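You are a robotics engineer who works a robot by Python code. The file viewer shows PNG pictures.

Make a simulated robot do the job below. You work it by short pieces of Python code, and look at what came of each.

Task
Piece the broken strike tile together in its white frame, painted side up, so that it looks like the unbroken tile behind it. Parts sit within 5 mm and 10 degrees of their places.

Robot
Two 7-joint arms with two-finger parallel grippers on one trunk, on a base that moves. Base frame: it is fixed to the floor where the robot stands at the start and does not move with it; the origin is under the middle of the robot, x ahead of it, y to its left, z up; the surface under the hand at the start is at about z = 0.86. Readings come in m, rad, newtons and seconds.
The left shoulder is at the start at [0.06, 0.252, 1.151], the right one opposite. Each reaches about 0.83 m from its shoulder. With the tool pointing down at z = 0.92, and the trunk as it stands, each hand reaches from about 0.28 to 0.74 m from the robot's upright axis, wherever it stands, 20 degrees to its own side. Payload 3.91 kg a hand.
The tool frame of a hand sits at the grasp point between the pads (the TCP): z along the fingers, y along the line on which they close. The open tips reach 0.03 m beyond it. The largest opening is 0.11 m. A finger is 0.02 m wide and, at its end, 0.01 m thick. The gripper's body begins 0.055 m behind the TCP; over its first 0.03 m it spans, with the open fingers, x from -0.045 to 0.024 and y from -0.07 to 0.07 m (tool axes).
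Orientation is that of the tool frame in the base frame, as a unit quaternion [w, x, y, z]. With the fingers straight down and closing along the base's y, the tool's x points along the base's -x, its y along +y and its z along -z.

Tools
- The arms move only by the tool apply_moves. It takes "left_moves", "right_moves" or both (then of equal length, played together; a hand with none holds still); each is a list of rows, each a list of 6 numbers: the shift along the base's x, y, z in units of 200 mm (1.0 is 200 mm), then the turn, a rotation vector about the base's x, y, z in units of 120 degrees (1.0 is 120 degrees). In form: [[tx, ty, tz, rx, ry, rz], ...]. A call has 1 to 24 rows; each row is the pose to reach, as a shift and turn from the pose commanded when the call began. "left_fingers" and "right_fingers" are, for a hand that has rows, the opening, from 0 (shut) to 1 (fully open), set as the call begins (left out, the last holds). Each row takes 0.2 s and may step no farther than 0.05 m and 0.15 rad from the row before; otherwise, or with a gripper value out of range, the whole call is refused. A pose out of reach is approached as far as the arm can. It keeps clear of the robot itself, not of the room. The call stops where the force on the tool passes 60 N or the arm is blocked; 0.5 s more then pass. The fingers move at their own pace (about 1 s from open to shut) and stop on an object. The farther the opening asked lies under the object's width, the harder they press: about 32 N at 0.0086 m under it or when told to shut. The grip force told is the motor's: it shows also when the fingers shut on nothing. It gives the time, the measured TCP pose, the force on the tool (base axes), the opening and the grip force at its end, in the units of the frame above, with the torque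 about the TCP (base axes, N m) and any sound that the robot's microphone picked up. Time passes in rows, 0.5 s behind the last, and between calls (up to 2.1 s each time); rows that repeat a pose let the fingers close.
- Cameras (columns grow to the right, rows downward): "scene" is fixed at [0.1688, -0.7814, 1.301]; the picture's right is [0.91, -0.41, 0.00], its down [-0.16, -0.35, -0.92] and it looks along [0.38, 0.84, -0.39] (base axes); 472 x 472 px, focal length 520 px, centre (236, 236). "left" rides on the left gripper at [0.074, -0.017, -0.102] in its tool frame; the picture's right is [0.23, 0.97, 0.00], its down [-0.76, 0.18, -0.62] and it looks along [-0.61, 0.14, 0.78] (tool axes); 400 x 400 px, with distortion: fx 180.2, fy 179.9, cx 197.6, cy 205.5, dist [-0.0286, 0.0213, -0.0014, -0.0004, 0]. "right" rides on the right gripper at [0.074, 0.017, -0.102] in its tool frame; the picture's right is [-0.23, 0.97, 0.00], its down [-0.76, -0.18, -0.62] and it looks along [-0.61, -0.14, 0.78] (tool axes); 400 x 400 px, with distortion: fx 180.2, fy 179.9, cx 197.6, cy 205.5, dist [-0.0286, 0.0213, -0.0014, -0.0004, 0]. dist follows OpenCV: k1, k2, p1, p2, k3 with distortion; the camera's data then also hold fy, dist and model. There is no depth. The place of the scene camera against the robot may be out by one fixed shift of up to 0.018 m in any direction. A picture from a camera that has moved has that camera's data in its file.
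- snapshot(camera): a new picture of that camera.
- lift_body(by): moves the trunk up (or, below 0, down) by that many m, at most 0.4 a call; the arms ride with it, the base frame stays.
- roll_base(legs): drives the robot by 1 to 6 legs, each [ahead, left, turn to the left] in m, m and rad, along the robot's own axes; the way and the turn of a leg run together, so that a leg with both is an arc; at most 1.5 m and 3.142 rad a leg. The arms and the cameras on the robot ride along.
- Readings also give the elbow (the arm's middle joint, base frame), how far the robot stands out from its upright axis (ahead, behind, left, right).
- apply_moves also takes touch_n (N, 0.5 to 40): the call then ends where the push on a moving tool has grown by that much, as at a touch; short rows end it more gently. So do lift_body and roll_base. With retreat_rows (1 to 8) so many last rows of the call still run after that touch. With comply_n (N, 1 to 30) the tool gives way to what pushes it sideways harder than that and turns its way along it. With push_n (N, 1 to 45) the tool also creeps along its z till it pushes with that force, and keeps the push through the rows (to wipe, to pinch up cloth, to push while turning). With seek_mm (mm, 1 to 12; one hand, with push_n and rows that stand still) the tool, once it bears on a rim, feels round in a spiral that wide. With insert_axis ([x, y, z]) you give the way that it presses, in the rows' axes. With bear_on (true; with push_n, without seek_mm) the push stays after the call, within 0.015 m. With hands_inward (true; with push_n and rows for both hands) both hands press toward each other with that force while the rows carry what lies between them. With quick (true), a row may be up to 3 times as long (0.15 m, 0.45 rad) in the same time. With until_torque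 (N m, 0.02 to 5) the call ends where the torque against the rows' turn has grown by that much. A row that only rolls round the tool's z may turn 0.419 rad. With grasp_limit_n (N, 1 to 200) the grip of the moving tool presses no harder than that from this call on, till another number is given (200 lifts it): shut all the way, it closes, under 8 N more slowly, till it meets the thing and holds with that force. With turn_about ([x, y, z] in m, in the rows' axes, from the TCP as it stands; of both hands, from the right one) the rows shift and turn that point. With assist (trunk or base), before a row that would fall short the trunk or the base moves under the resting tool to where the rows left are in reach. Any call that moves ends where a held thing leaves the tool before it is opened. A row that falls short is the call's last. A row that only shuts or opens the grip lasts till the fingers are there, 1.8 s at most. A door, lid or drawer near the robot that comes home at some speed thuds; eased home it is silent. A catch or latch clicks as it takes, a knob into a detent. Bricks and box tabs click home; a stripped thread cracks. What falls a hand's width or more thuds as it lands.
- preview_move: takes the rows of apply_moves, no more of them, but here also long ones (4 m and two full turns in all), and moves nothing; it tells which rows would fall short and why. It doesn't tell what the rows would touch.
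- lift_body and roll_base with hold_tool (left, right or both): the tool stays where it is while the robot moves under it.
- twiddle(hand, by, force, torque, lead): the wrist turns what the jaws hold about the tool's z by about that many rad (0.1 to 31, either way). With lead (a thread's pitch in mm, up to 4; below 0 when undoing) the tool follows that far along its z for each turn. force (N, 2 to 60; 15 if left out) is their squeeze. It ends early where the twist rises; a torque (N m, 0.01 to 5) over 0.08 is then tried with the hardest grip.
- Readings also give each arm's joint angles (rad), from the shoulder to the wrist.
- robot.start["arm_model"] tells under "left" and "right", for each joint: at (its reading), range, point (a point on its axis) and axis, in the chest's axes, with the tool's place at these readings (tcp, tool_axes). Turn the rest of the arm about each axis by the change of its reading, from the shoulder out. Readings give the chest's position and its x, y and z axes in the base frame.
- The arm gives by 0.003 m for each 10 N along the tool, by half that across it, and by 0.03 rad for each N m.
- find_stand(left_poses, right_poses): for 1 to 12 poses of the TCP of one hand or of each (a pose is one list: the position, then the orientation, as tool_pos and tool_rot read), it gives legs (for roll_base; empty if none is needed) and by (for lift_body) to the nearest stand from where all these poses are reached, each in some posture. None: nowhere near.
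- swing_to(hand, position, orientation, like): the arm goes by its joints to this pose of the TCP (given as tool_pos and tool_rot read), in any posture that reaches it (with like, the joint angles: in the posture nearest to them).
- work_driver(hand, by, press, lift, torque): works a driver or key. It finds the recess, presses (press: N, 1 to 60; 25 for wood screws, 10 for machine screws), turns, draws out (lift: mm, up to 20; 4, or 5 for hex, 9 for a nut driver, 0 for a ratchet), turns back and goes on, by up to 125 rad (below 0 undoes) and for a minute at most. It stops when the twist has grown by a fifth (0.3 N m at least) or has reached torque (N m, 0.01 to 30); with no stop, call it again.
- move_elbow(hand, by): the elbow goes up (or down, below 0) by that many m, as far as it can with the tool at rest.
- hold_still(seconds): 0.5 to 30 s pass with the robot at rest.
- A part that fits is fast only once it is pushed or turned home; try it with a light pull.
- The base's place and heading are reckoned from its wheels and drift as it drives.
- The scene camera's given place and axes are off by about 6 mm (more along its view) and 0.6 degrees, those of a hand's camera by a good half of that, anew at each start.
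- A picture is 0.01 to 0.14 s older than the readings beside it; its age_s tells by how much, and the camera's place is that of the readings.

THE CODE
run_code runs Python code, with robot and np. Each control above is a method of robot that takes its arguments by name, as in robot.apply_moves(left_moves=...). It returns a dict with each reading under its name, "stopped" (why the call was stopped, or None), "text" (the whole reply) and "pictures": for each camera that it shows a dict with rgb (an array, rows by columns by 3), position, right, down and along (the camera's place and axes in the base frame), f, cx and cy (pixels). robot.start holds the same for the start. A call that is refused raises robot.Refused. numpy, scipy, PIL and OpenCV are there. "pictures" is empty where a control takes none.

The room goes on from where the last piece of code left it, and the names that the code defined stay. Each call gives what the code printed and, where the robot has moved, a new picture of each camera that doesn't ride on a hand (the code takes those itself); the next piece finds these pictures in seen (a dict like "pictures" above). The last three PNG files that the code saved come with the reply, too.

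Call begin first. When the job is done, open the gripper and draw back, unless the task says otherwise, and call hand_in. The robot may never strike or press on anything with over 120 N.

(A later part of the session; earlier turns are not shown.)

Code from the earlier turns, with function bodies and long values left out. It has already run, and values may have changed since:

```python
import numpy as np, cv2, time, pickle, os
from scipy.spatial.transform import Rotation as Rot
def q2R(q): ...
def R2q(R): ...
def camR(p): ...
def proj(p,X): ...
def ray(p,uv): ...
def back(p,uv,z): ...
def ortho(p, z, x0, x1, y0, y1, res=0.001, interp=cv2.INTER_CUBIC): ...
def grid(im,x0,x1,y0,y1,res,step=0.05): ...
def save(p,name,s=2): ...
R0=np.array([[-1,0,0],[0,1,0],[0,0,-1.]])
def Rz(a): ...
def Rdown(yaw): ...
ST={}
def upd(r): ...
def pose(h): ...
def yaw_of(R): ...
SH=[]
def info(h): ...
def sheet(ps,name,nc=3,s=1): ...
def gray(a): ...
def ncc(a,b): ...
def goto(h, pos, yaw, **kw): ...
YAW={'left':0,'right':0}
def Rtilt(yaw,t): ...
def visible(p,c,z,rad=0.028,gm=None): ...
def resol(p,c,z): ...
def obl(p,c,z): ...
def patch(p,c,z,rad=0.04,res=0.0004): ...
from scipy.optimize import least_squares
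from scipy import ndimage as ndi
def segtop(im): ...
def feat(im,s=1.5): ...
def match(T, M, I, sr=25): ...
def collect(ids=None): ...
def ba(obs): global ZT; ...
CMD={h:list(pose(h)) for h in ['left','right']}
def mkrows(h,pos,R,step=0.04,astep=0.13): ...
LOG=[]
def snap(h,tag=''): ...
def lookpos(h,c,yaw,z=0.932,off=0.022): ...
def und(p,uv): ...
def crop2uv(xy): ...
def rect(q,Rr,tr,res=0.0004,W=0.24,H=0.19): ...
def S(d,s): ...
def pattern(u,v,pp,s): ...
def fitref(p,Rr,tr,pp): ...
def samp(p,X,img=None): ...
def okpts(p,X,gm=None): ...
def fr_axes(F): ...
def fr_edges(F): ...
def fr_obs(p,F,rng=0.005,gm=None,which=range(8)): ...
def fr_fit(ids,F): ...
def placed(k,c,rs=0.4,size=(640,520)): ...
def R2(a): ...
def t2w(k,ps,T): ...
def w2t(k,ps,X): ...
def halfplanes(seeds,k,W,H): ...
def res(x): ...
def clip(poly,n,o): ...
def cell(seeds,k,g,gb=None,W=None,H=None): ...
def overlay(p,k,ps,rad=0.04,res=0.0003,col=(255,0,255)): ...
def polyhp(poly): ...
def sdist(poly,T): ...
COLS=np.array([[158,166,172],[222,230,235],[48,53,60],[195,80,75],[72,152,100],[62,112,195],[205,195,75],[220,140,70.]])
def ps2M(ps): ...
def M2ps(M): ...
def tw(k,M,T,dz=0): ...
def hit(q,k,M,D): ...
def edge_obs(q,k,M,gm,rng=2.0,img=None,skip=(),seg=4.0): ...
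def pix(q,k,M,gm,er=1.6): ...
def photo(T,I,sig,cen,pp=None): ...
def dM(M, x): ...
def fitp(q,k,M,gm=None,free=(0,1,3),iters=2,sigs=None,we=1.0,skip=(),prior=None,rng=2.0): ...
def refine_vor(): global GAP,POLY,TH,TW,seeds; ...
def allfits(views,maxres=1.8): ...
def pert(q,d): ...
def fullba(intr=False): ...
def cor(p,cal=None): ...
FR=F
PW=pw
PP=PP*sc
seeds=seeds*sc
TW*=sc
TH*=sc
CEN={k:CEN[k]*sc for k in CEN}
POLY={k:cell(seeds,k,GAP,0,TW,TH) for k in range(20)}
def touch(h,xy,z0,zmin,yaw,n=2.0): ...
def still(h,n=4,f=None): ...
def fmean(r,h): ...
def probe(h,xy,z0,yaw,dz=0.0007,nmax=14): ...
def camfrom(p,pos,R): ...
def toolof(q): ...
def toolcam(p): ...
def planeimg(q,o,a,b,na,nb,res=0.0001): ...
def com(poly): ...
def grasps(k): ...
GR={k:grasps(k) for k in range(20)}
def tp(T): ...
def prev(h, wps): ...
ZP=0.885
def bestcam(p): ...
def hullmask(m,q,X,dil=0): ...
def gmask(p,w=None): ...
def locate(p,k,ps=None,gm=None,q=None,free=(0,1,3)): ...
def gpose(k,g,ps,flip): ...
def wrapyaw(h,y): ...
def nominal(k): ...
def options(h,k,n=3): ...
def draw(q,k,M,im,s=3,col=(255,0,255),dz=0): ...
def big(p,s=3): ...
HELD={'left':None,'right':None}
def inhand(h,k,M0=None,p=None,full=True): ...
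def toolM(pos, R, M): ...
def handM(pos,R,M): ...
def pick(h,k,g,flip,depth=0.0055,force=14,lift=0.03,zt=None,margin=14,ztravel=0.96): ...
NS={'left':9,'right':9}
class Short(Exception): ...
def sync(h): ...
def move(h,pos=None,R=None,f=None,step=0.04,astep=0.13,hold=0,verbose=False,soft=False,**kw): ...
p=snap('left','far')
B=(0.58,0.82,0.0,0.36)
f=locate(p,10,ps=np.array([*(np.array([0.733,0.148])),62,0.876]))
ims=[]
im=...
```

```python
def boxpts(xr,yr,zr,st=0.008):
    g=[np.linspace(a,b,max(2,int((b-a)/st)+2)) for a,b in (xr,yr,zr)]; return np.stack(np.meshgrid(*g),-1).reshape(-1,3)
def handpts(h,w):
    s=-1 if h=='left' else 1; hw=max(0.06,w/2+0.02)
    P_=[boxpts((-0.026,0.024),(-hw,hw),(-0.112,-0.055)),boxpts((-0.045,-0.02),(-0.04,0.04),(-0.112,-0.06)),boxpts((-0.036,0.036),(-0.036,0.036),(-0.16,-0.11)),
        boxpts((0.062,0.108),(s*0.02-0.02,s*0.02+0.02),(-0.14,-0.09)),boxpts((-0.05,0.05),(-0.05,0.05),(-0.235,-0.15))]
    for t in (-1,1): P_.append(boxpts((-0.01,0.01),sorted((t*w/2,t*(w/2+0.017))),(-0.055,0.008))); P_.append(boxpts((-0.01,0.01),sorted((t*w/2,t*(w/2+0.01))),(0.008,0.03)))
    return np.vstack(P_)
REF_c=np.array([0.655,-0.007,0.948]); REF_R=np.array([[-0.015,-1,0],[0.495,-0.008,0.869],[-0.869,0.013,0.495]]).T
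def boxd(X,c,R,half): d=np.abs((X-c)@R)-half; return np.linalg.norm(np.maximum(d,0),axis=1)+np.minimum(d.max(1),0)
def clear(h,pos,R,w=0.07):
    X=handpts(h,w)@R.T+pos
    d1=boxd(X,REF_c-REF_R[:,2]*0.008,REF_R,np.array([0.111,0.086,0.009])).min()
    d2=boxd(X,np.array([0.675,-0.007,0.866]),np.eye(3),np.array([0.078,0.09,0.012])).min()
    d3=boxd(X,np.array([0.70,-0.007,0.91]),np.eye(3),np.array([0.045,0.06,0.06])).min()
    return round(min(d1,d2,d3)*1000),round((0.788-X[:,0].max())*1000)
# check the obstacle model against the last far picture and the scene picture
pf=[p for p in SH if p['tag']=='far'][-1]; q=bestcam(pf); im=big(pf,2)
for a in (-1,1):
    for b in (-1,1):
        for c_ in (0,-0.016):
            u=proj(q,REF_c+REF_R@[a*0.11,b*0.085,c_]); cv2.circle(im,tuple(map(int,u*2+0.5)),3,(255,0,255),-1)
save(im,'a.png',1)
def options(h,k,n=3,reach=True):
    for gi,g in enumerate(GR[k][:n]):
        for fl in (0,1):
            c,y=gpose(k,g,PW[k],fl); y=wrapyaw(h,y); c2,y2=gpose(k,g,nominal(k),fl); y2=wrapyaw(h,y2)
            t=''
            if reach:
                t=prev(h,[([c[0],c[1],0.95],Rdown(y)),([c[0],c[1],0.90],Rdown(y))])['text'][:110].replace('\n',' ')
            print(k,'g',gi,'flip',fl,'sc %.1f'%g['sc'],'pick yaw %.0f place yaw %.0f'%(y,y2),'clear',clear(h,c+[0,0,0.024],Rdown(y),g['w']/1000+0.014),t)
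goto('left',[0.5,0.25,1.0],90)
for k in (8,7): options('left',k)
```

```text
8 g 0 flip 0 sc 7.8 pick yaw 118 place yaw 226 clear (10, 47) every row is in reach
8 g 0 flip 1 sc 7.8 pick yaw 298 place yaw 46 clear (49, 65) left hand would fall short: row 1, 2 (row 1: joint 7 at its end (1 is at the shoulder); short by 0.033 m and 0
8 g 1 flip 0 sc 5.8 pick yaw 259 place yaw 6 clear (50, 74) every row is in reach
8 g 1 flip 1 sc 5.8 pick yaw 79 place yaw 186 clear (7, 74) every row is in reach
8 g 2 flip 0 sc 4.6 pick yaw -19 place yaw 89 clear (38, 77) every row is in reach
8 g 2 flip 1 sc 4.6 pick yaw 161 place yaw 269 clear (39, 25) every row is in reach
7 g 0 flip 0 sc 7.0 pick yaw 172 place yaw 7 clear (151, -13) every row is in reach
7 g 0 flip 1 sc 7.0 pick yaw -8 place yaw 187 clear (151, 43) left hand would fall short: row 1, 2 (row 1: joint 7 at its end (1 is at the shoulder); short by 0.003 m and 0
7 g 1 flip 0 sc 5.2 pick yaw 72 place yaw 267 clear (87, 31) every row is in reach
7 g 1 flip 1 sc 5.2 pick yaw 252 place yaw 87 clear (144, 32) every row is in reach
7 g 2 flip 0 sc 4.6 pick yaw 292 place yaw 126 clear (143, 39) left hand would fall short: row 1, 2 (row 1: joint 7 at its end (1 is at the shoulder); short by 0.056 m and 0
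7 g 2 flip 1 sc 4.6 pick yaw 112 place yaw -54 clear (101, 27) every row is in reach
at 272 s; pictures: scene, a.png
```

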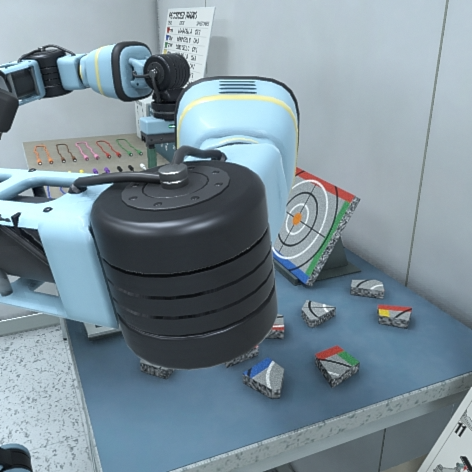

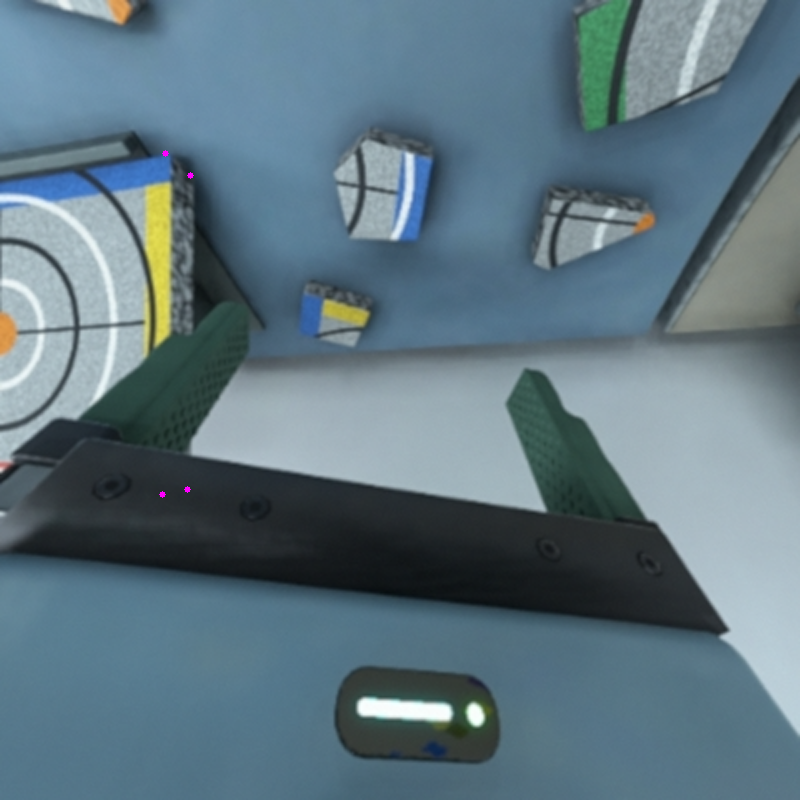

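```python
def goto(h,pos,yaw,minclear=14,**kw):
    y0=YAW[h]; n=max(1,int(np.ceil(abs(yaw-y0)/150-1e-9))); p0=CMD[h][0].copy(); pos=np.array(pos,float)
    w=max(ST[h+'_gripper_width'],kw.get('f',0) *0.11 if kw.get('f') is not None else 0)
    if max(p0[0],pos[0])>0.48:
        for a in np.linspace(0,1,14):
            c=clear(h,p0+(pos-p0)*a,Rdown(y0+(yaw-y0)*a),w)
            assert min(c)>=minclear,('path too close',a,c)
    for i in range(1,n+1):
        a=i/n
        try: r=move(h,p0+(pos-p0)*a,Rdown(y0+(yaw-y0)*a),**kw)
        finally:
            ym=yaw_of(CMD[h][1]); yt=y0+(yaw-y0)*a; YAW[h]=yt+((ym-yt+180)%360-180)
        if r['stopped']: break
    return r
goto('left',[0.52,0.27,0.98],259)
im=pick('left',8,GR[8][1],0); save(im[200:900,250:950],'a.png',1)
```

```text
seen [-0.02 -1.15  0.07  0.  ] ph 7.9 ne 32 er 0.30
  before closing: F [-0.01 -0.41  0.29] tool z 0.9008 vision dz 0.35 hand [ -2.61   3.62  -7.68 -24.82]
  closed w 48.3 (exp 49.4) grip 11.4 [0.11 0.   0.08] None
  inhand (-1.95 3.07 z -24.82) a -8.10 ph 12.4 ne 18 er 0.44 | free: (-3.04 2.87 z -22.77) a -7.76 ph 12.4 ne 19 er 0.60 normal [ 1.4 -0.9] w 0.0483
  lifted F [ 0.02  0.22 -0.72]
  inhand (-1.91 3.14 z -24.82) a -8.22 ph 12.5 ne 18 er 0.67 | free: (-2.18 3.08 z -24.32) a -8.22 ph 12.6 ne 18 er 0.68 normal [0.4 0.1] w 0.0483
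at 285 s; pictures: scene, a.png
```

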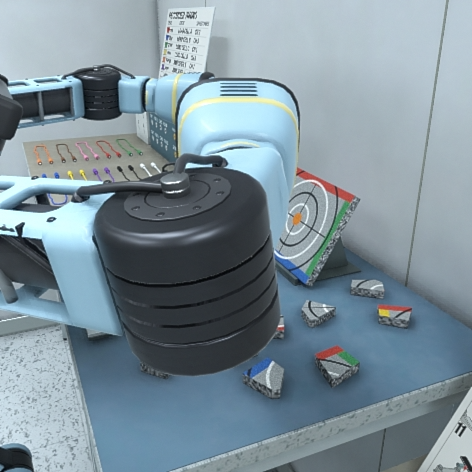

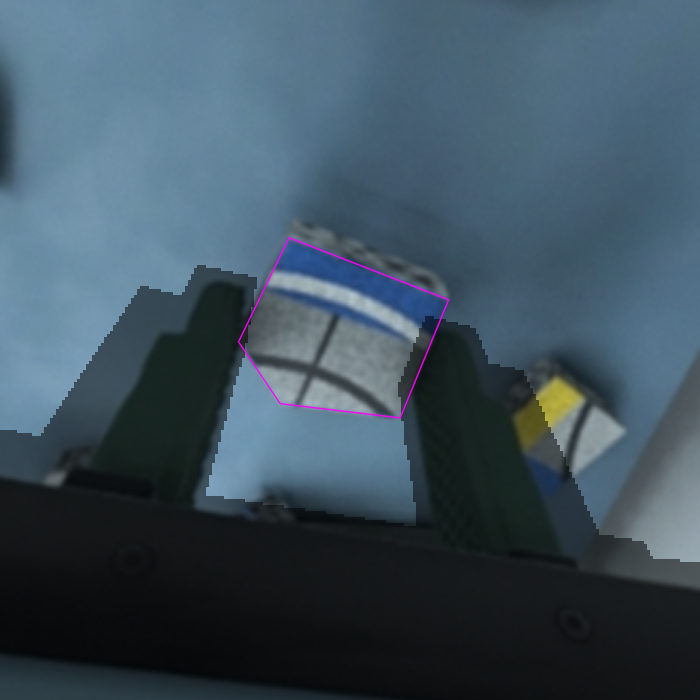

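```python
def photo(T,I,sig,cen,pp=None):
    w=pattern(T[:,0],T[:,1],PP if pp is None else pp,sig); b=w@COLS; a=(T-cen)/25; x,y=a.T
    A=np.c_[np.ones(len(T)),x,y,x*x,y*y,x*y,x**3,y**3,x*x*y,x*y*y,x**4,y**4,x*x*y*y]
    Bq=A*b.sum(1)[:,None]/450; reg=np.diag([0,0,0,1,1,1,3,3,3,3,5,5,5.])*0.05
    g=np.linalg.solve(Bq.T@Bq+reg,Bq.T@(I.sum(1)/450))
    il=(A@g)[:,None]; w=w*il
    lam=6.0; gain=(I.sum(0)/(b*il).sum(0))
    c=np.linalg.solve(w.T@w+lam*np.eye(8),w.T@I+lam*COLS*gain)
    return w@c-I
PLACED={}
def prism(k,M): return np.vstack([tw(k,M,POLY[k]),tw(k,M,POLY[k],-0.016)])
def localize(p,heldM=None,verbose=True,placed=None,update=True):
    # returns the camera fitted to the frame (and placed pieces), and the placed pieces' poses
    h=p['cam']; q=bestcam(p); gm=gmask(p); placed=PLACED if placed is None else placed
    if HELD[h] is not None:
        Mh=HELD[h]['M'] if heldM is None else heldM
        hullmask(gm,camfrom(p,np.zeros(3),R0),prism(HELD[h]['k'],Mh),dil=2)
    q0=q
    for it in range(2):
        gf=gm.copy()
        for k in placed: hullmask(gf,q,prism(k,ps2M(placed[k])),dil=1)
        g=gray(p['rgb']); E=fr_edges(FR); ob=[]; rng=0.003 if it==0 else 0.002; ds=np.arange(-rng,rng+1e-9,0.0002)
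        for e,(c,n,t,L) in enumerate(E):
            for s in np.arange(-L+0.008,L-0.007,0.008):
                X=c+t*(s+np.linspace(-0.003,0.003,7))[:,None,None]+n*ds[None,:,None]
                if not okpts(q,X,gf).all() or resol(q,X[3,len(ds)//2],FR[7])>1.7: continue
                # skip edges whose white wall faces the camera
                if e<4 and (q['position']-c)@n>0.004: continue
                pr=samp(q,X,g).mean(0); d=-ndi.gaussian_filter1d(pr,2.5,order=1,mode='nearest'); i=d.argmax()
                if i<3 or i>len(ds)-4 or pr[:i].max()-pr[i:].min()<25: continue
                o=0.5*(d[i-1]-d[i+1])/(d[i-1]-2*d[i]+d[i+1])
                ob.append((e,proj(q,c+t*s+n*(ds[i]+o*0.0002))))
        fits={}
        for k in placed:
            X=t2w(k,placed[k],POLY[k]); cc=t2w(k,placed[k],CEN[k]+(POLY[k]-CEN[k])*0.6)
            if okpts(q,cc,gm).mean()<0.75 or resol(q,placed[k],ZP)>1.5: continue
            f=fitplaced(q,k,placed,gm)
            if f is not None and f['ph']<15: fits[k]=f
        cnt=np.bincount([o[0] for o in ob],minlength=8) if ob else np.zeros(8,int)
        pv={k:proj(q,tw(k,f['M'],POLY[k])) for k,f in fits.items()}
        def res(x):
            qq=pert(q0,x); r=[x/np.array([0.7,0.7,0.7,0.035,0.035,0.04])]
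            if ob:
                X=back(qq,np.array([o[1] for o in ob]),FR[7]); c=np.array([E[o[0]][0] for o in ob]); n=np.array([E[o[0]][1] for o in ob])
                r.append(((X-c)*n).sum(1)*1000/(0.15*np.sqrt(cnt[[o[0] for o in ob]]+3)))
            for k in pv:
                d=(back(qq,pv[k],ZP)-t2w(k,placed[k],POLY[k]))[:,:2].mean(0)*1000; r.append(d/(0.4 if k not in (9,18) else 0.8))
            return np.concatenate(r)
        s=least_squares(res,np.zeros(6),loss='soft_l1'); q=pert(q0,s.x)
    out={}
    for k in fits:
        f=fitplaced(q,k,{**placed,k:fits[k]['ps']},gm); 
        if f is not None: out[k]=f['ps']
    if verbose:
        print('  loc',s.x[:3].round(2),s.x[3:].round(2),'edges',cnt.tolist(),'sd',np.sqrt(np.diag(np.linalg.inv(s.jac.T@s.jac)))[:3].round(2),' '.join('%d:(%.1f %.1f %.1f°)'%(k,*((out[k]-placed[k])[:3]*[1000,1000,1])) for k in out))
    return q,out
def nbr_edges(k):
    n,o,t,L=polyhp(POLY[k]); out=[]
    for e in range(len(n)):
        m=POLY[k][e]+t[e]*L[e]/2+n[e]*1.5
        out.append(-1 if abs(m[0])>TW/2 or abs(m[1])>TH/2 else int(np.linalg.norm(seeds-m,axis=1).argmin()))
    return out
NB={k:nbr_edges(k) for k in range(20)}
def fitplaced(q,k,placed,gm):
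    skip=[e for e,j in enumerate(NB[k]) if j in placed or j==-1]
    M=ps2M(placed[k])
    try: return fitp(q,k,M,gm,free=(0,1,3),iters=2,skip=skip,prior=np.array([1.5,1.5,1,2,1,1.]),we=0.6)
    except Exception as ex: print('fit fail',k,ex); return None
def dev(k,ps):
    U,V=fr_axes(FR); d=(ps-nominal(k)); return np.array([d[:2]@U[:2]*1000,d[:2]@V[:2]*1000,(d[2]+180)%360-180])
h='left'
move(h,CMD[h][0]+[0,0,0.04]); goto(h,[0.52,0.25,0.97],259); goto(h,[0.42,0.15,0.97],100); goto(h,[0.33,0.03,0.95],6,hold=2)
f,f6,p,q=inhand(h,8); print([(e[0],round(r,1)) for e,r in zip(f['eo'],f['er'])])
ql,_=localize(p); save(big(p)[:800],'a.png',1)
```

```text
inhand (-1.84 3.03 z -24.82) a -8.00 ph 6.5 ne 12 er 0.52 | free: (-3.21 2.70 z -22.25) a -6.86 ph 6.8 ne 12 er 0.49 normal [ 1.4 -2.3] w 0.0483
[(0, np.float64(1.2)), (0, np.float64(1.1)), (1, np.float64(-0.5)), (3, np.float64(0.2)), (4, np.float64(0.5)), (4, np.float64(1.1)), (4, np.float64(1.2)), (4, np.float64(0.3)), (4, np.float64(0.0)), (4, np.float64(0.6)), (4, np.float64(0.6)), (4, np.float64(1.2))]
  loc [-0.01 -0.13  0.23] [-0. -0.  0.] edges [16, 11, 0, 21, 19, 9, 0, 24] sd [0.15 0.18 0.13]
at 296 s; pictures: scene, a.png
```

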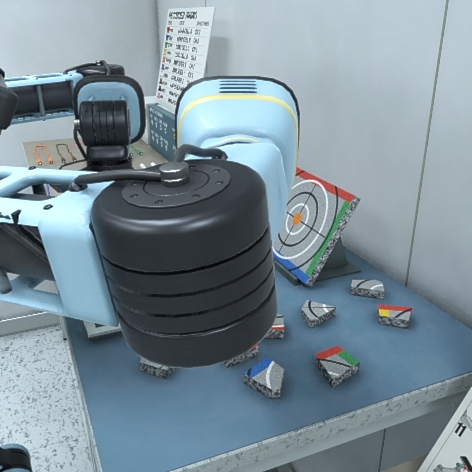

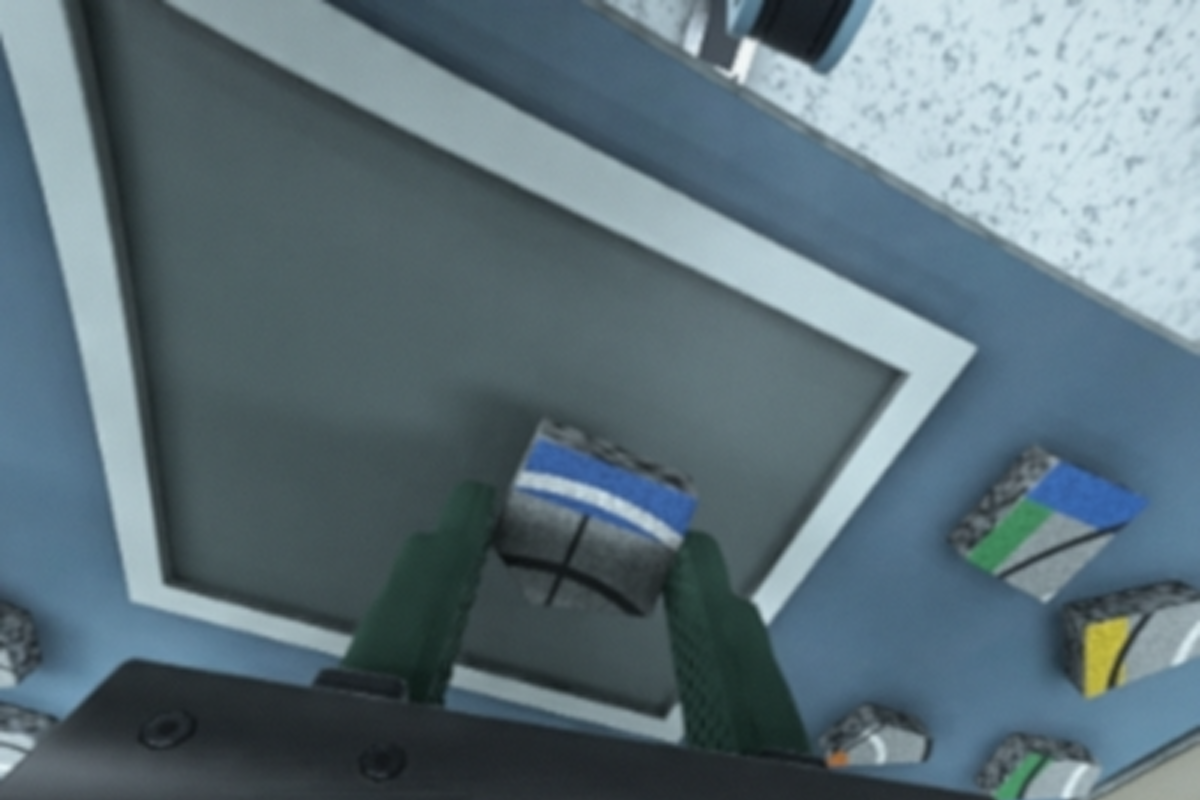

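```python
def edge_obs(q,k,M,gm,rng=2.0,img=None,skip=(),seg=4.0):
    img=q['rgb'].astype(np.float32) if img is None else img
    poly=POLY[k]; n,o,t,L=polyhp(poly); ds=np.arange(-rng-1.0,rng+1.01,0.2); out=[]
    for e in range(len(poly)):
        if L[e]<5.5 or e in skip: continue
        m=max(1,int((L[e]-3)/seg)); cs=1.5+(np.arange(m)+0.5)*(L[e]-3)/m
        T=poly[e]+t[e]*(cs[:,None]+np.linspace(-1.8,1.8,7))[:,:,None,None]+n[e]*ds[None,None,:,None]
        X=tw(k,M,T); ok=okpts(q,X,gm).all((1,2)); pr=samp(q,X,img).mean(1)
        nw=M[0][:,:2]@n[e]; dv=q['position']-tw(k,M,poly[e]); side=(dv@nw)/abs(dv@M[0][:,2])*16>1.0
        for j in range(m):
            if not ok[j]: continue
            Tin=poly[e]+t[e]*(cs[j]+np.linspace(-1.8,1.8,5))[:,None,None]-n[e]*np.array([0.2,1,1.8,2.5])[None,:,None]
            w=pattern(Tin[...,0],Tin[...,1],PP,0.3).mean(0)
            if w[:,2].max()>0.3 or np.abs(w-w.mean(0)).max()>0.25: continue
            d=ndi.gaussian_filter1d(pr[j],1.5,axis=0,order=1,mode='nearest')
            if w[:,3:].sum(1).mean()>0.8:
                cdir=w.mean(0)@COLS; gry=COLS[0]/np.linalg.norm(COLS[0]); cdir=cdir-gry*(cdir@gry); cdir/=np.linalg.norm(cdir)
                g=-(d@cdir); thr=1.2
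            else:
                g=np.linalg.norm(d,axis=1); thr=2.5
                if side: g=-d.sum(1)/1.73
            gi=g[5:-5].argmax()+5
            if gi<=5 or gi>=len(ds)-6 or g[gi]<thr: continue
            oo=0.5*(g[gi-1]-g[gi+1])/(g[gi-1]-2*g[gi]+g[gi+1])
            out.append((e,ray(q,proj(q,tw(k,M,poly[e]+t[e]*cs[j]+n[e]*(ds[gi]+oo*0.2)))),g[gi]))
    return out
h='left';k=8
def heldpose(h,verbose=True,refit=True,we=0.4):
    p=snap(h,'place'); k=HELD[h]['k']; M=HELD[h]['M']
    if refit:
        f=fitp(camfrom(p,np.zeros(3),R0),k,M,gmask(p),free=(0,1,3),iters=2,we=we,prior=np.array([1,1,1,1.,1,1])); M=f['M']
        d=(f['ps']-M2ps(HELD[h]['M']))*[1000,1000,1,1000]
    q,pl=localize(p,M,verbose=verbose); tp_,tR_=toolof(q); ps=M2ps(toolM(tp_,tR_,M))
    if verbose: print('  held dev',dev(k,ps).round(2),'bottom over floor %.2f'%((ps[3]-ZP)*1000),'cmd-true',((p['cp']-tp_)*1000).round(1),('inhand chg %s ph %.1f'%(d[:3].round(2),f['ph'])) if refit else '')
    return ps,q,pl,p,M
goto(h,[0.33,0.03,0.9098+0.004],6,step=0.01,hold=2); ps,q,pl,p,M=heldpose(h); f0=fmean(still(h,5),h)[2]
z0=CMD[h][0][2]-(ps[3]-ZP)
for dz in np.arange(1.5,-2.1,-0.5):
    r=move(h,[0.33,0.03,z0+dz*0.001],hold=4); F=fmean(r,h)[2]-f0; print(dz,round(F,2))
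    if F>2: break
ps,q,pl,p,M=heldpose(h); inhand(h,k)
move(h,[0.33,0.03,z0+0.0055],hold=2); ps,q,pl,p,M=heldpose(h)
w=ST[h+'_gripper_width']; r=still(h,5,f=(w+0.008)/0.11); print([l for l in r['text'].split('\n') if 'sound' in l or 'width' in l])
HELD[h]=None; p=snap(h,'after'); q,_=localize(p); f=locate(p,k,ps=np.r_[ps[:3],ZP],q=q); print('after',dev(k,f['ps']).round(2),f['ph'])
goto(h,lookpos(h,f['ps'],6,z=0.945),6,hold=1); p=snap(h,'after'); q,_=localize(p); f=locate(p,k,ps=f['ps'],q=q); print('from above',dev(k,f['ps']).round(2),f['ph'],f['er'].std(),locate(p,k,ps=f['ps'],q=q,free=(0,1,2,3))['ps'][3])
PW[k]=f['ps']
```

```text
loc [-0.61 -0.36 -0.04] [-0.    0.    0.01] edges [3, 11, 0, 19, 10, 8, 0, 22] sd [0.14 0.18 0.12] 
  held dev [-26.46  40.78  -0.61] bottom over floor 3.91 cmd-true [1.  0.5 0.1] inhand chg [ 0.12 -0.04  0.08] ph 5.9
1.5 -0.07
1.0 0.5
0.5 0.13
0.0 0.37
-0.5 0.57
-1.0 0.58
-1.5 3.54
  loc [ 0.06 -0.45  0.47] [-0.01 -0.   -0.  ] edges [2, 12, 0, 19, 8, 9, 0, 21] sd [0.14 0.18 0.13] 
  held dev [-26.2   40.82  -0.53] bottom over floor -0.30 cmd-true [ 0.9  0.8 -1.1] inhand chg [ 0.12 -0.04  0.11] ph 6.3
  inhand (-1.82 3.10 z -24.82) a -8.07 ph 6.2 ne 15 er 0.32 | free: (-2.33 2.99 z -23.91) a -7.77 ph 6.3 ne 16 er 0.28 normal [ 0.8 -0.7] w 0.0483
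  loc [-0.82 -0.64 -0.4 ] [-0.01  0.    0.01] edges [4, 11, 0, 19, 11, 8, 0, 22] sd [0.14 0.18 0.12] 
  held dev [-26.37  40.5   -0.58] bottom over floor 5.31 cmd-true [1.3 0.7 0.3] inhand chg [ 0.13 -0.05  0.11] ph 5.7
['left_gripper_width: 0.0567', 'right_gripper_width: 0.1096']
  loc [-0.8  -0.67 -0.38] [-0.01  0.    0.01] edges [4, 11, 0, 19, 11, 8, 0, 22] sd [0.14 0.18 0.12] 
after [-26.18  40.48  -0.45] 6.245655085459614
  loc [-0.49 -0.58 -0.04] [-0.01  0.01 -0.01] edges [0, 16, 16, 3, 5, 13, 19, 6] sd [0.17 0.18 0.14] 
from above [-26.26  40.24  -0.45] 5.647696819110598 0.1525826261066011 0.8847607088982451
at 309 s; pictures: scene
```

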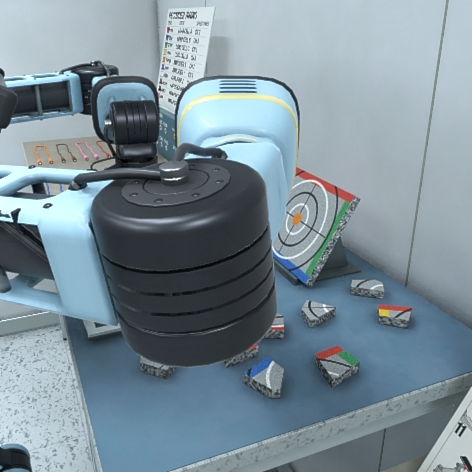

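```python
goto('left',[0.45,0.22,0.98],60); goto('left',[0.52,0.25,0.98],150)
def tiltpose(k,axis,lean,flip,zc=0.8655):
    # closing axis at world angle 'axis'; wrist leans by 'lean' toward axis+90
    a=np.radians(axis); ax=np.array([np.cos(a),np.sin(a),0]); l=np.array([-np.sin(a),np.cos(a),0])
    R=Rot.from_rotvec(-ax*np.radians(lean)).as_matrix()@Rdown(axis-90+180*flip)
    c=t2w(k,PW[k],com(POLY[k])[0]); t=np.radians(abs(lean))
    tip=np.array([c[0],c[1],zc+0.01*np.sin(t)])-l*np.sign(lean)*0.006
    return tip-R[:,2]*0.03,R
for axis in (60,52,45):
    for lean in (25,35,45):
        for fl in (1,):
            pos,R=tiltpose(10,axis,lean,fl); X=handpts('left',0.075)@R.T+pos
            print(axis,lean,fl,pos.round(3),R[:,2].round(2),clear('left',pos,R,0.075),'minz %.3f'%X[:,2].min(),prev('left',[(pos-R[:,2]*0.05+[0,0,0.02],R),(pos,R)])['text'][:150].replace('\n',' '))
```

```text
60 25 1 [0.728 0.151 0.897] [ 0.37 -0.21 -0.91] (1, -12) minz 0.866 every row is in reach
60 35 1 [0.724 0.154 0.896] [ 0.5  -0.29 -0.82] (5, 12) minz 0.866 every row is in reach
60 45 1 [0.721 0.156 0.894] [ 0.61 -0.35 -0.71] (11, 19) minz 0.866 every row is in reach
52 25 1 [0.728 0.152 0.897] [ 0.33 -0.26 -0.91] (5, -12) minz 0.866 every row is in reach
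52 35 1 [0.725 0.155 0.896] [ 0.45 -0.35 -0.82] (11, 9) minz 0.866 every row is in reach
52 45 1 [0.722 0.157 0.894] [ 0.56 -0.44 -0.71] (20, 15) minz 0.866 every row is in reach
45 25 1 [0.729 0.153 0.897] [ 0.3  -0.3  -0.91] (9, -12) minz 0.866 every row is in reach
45 35 1 [0.726 0.156 0.896] [ 0.41 -0.41 -0.82] (18, 8) minz 0.866 every row is in reach
45 45 1 [0.723 0.159 0.894] [ 0.5  -0.5  -0.71] (22, 11) minz 0.866 every row is in reach
at 314 s; pictures: scene
```

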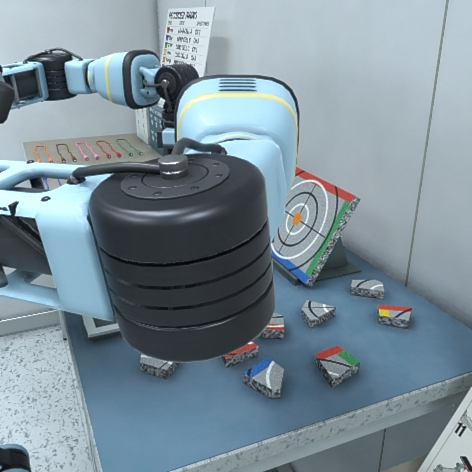

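```python
def safemove(h,pos,R,w,minclear=10,**kw):
    p0,Rc=CMD[h]; rv=Rot.from_matrix(R@Rc.T).as_rotvec(); cs=[]
    for a in np.linspace(0,1,12):
        Ra=Rot.from_rotvec(rv*a).as_matrix()@Rc; pa=p0+(np.array(pos)-p0)*a; cs.append(clear(h,pa,Ra,w)+(round(((handpts(h,w)@Ra.T+pa)[:,2].min()-0.86)*1000),))
    print('  path clearance',np.min(cs,0)); assert np.min(cs,0)[:2].min()>=minclear
    return move(h,pos,R,**kw)
h='left'
pos,R=tiltpose(10,54,47,1)
safemove(h,[0.60,0.25,0.98],R,0.066,f=0.6); info(h)
safemove(h,pos-R[:,2]*0.045,R,0.066,step=0.02,hold=2); info(h)
p=snap(h,'far'); f=locate(p,10); print(f['ps'],PW[10],f['ph'],f['er'].std()); PW[10]=f['ps']
im=big(p); draw(bestcam(p),10,f['M'],im); save(im[:900],'a.png',1)
```

```text
path clearance [111 139  88]
left [0.599  0.2488 0.9802] yaw 143.92 tilt 46.97 w 0.0657 F [-0.3, 0.4, 0.8] q [1.888, 1.059, -1.497, 1.848, -1.82, 0.74, 0.236] elb [0.2495, 0.5265, 1.1198] chest [0.0448, -0.0006, 1.1525] t 316.1
  path clearance [27 45 36]
left [0.6929 0.176  0.9227] yaw 144.08 tilt 46.81 w 0.0657 F [0.1, -0.2, -0.4] q [1.831, 0.682, -1.534, 1.407, -1.829, 0.651, 0.166] elb [0.3333, 0.4389, 1.0918] chest [0.0446, -0.0002, 1.1527] t 318.1
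[ 0.73320907  0.14804509 60.82930805  0.876     ] [ 0.73354761  0.14811352 60.33399694  0.876     ] 5.570059569241831 0.24743998801854186
at 318 s; pictures: scene, a.png
```

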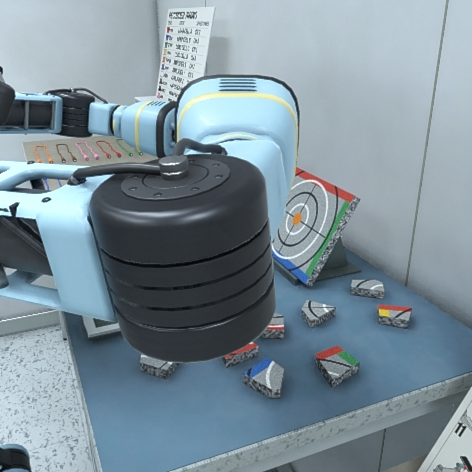

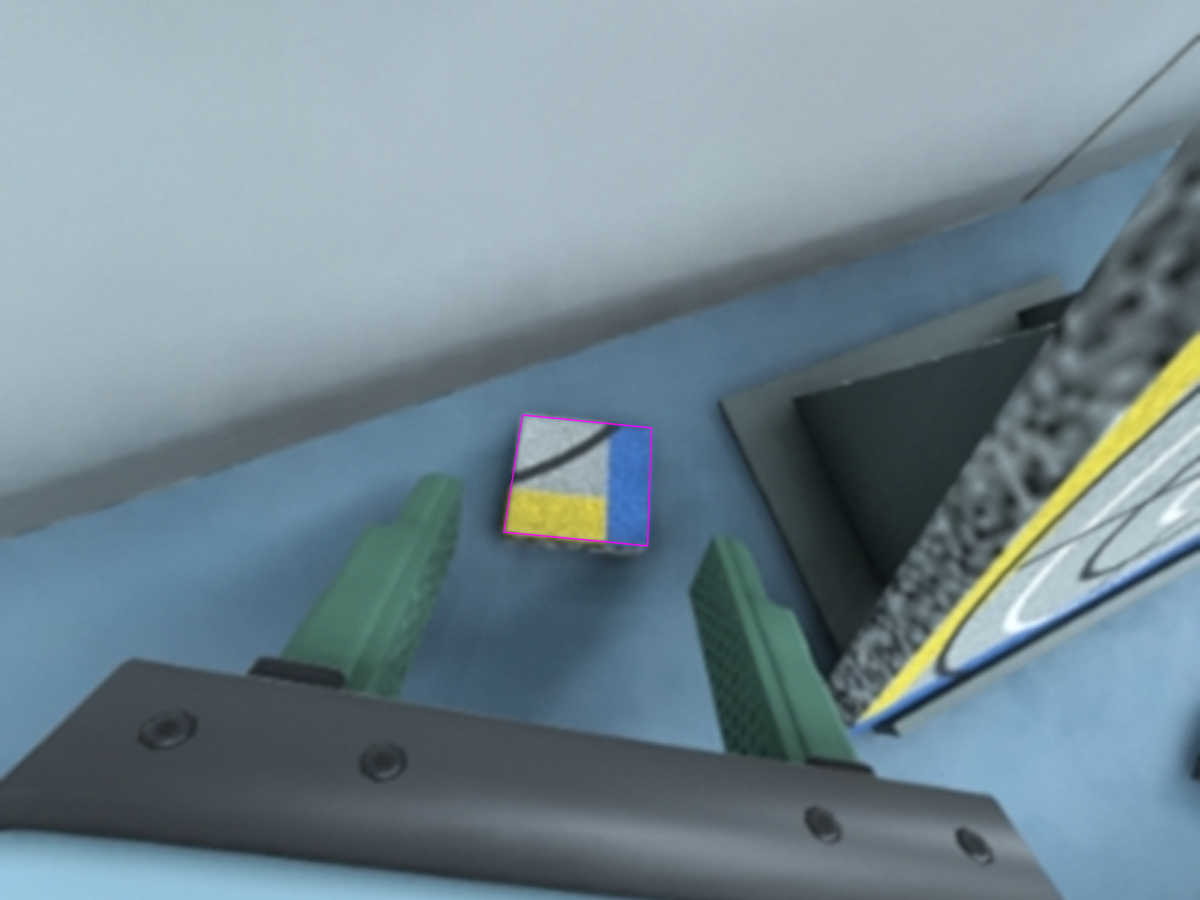

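```python
pos,R=tiltpose(10,54,47,1)
r=safemove(h,pos,R,0.066,step=0.005,touch_n=5,hold=1); info(h)
assert not r['stopped']
zg=CMD[h][0][2]
r=upd(robot.apply_moves(left_moves=[[0.]*6]*8,left_fingers=0.0,grasp_limit_n=16)); print(ST['left_gripper_width'],ST['left_gripper_force'],fmean(r,h))
safemove(h,pos+[-0.006,0.005,0.012],R,0.05,step=0.004,hold=3); print(fmean(ST,h),ST['left_gripper_width'])
p=snap(h,'far'); save(big(p)[:900],'a.png',1)
```

```text
path clearance [19 19  6]
left [0.7196 0.1555 0.8929] yaw 143.96 tilt 46.73 w 0.0657 F [-0.1, -1.0, 0.4] q [1.785, 0.559, -1.527, 1.222, -1.787, 0.606, 0.072] elb [0.3561, 0.406, 1.0718] chest [0.0449, -0.0004, 1.1527] t 320.2
0.0454 14.0 [ 0.25  0.08 -0.08]
  path clearance [19 24  6]
[-0.1  -0.29 -0.69] 0.0454
at 325 s; pictures: scene, a.png
```

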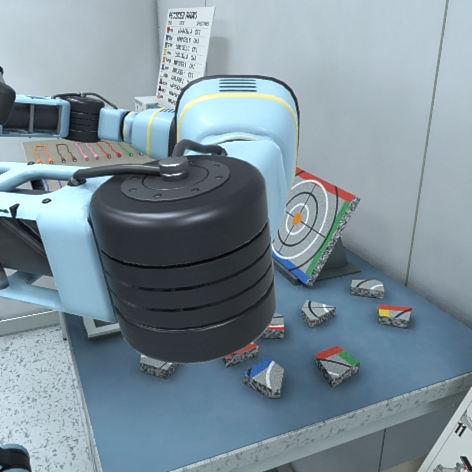

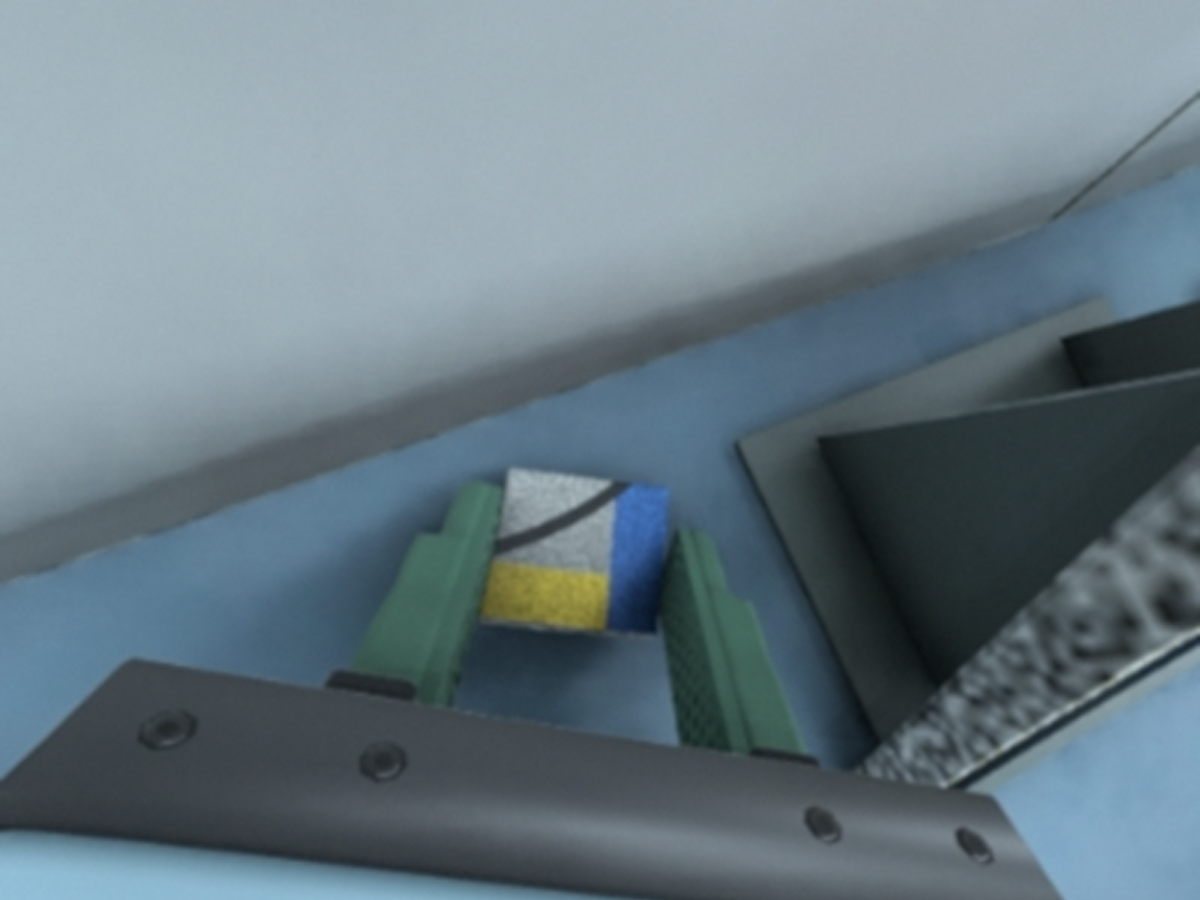

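```python
safemove(h,[0.62,0.23,0.96],R,0.05,step=0.025)
R2n=Rz(-55)@R
safemove(h,[0.48,0.16,0.97],R2n,0.05,step=0.03)
move(h,[0.39,-0.02,0.95],R2n,step=0.03,hold=1); info(h)
move(h,[0.39,-0.02,zg+0.009+0.006],step=0.015,hold=2); f0=fmean(still(h,4),h)[2]
for dz in np.arange(3,-3.1,-0.75):
    r=move(h,[0.39,-0.02,zg+0.009+dz*0.001],hold=3); F=fmean(r,h)[2]-f0
    if F>1.5: break
print(dz,F)
still(h,5,f=0.058/0.11)
move(h,CMD[h][0]-R2n[:,2]*0.03+[0,0,0.02],step=0.02,hold=1)
p=snap(h,'far'); save(big(p)[:900],'a.png',1)
c=np.array([0.39,-0.02,0])+R2n[:,2]*0.036
f=locate(p,10,ps=np.array([c[0],c[1],2,ZP])); f=locate(p,10,ps=f['ps']); print(f['ps'],f['ph']); PW[10]=f['ps']
move(h,[0.39,0.02,0.98],Rdown(60)); YAW[h]=60
```

```text
path clearance [24 30 18]
  path clearance [ 85 124  72]
left [ 0.3887 -0.0196  0.9501] yaw 89.03 tilt 47.29 w 0.0454 F [0.3, -0.9, -1.0] q [1.873, 0.63, -1.606, 2.142, -1.665, 0.71, -0.11] elb [0.3452, 0.4241, 1.0977] chest [0.0435, -0.0003, 1.1517] t 330.4
-0.75 3.16
[ 0.38862596 -0.03635019  3.29854627  0.885     ] 4.022921424564898
at 343 s; pictures: scene, a.png
```

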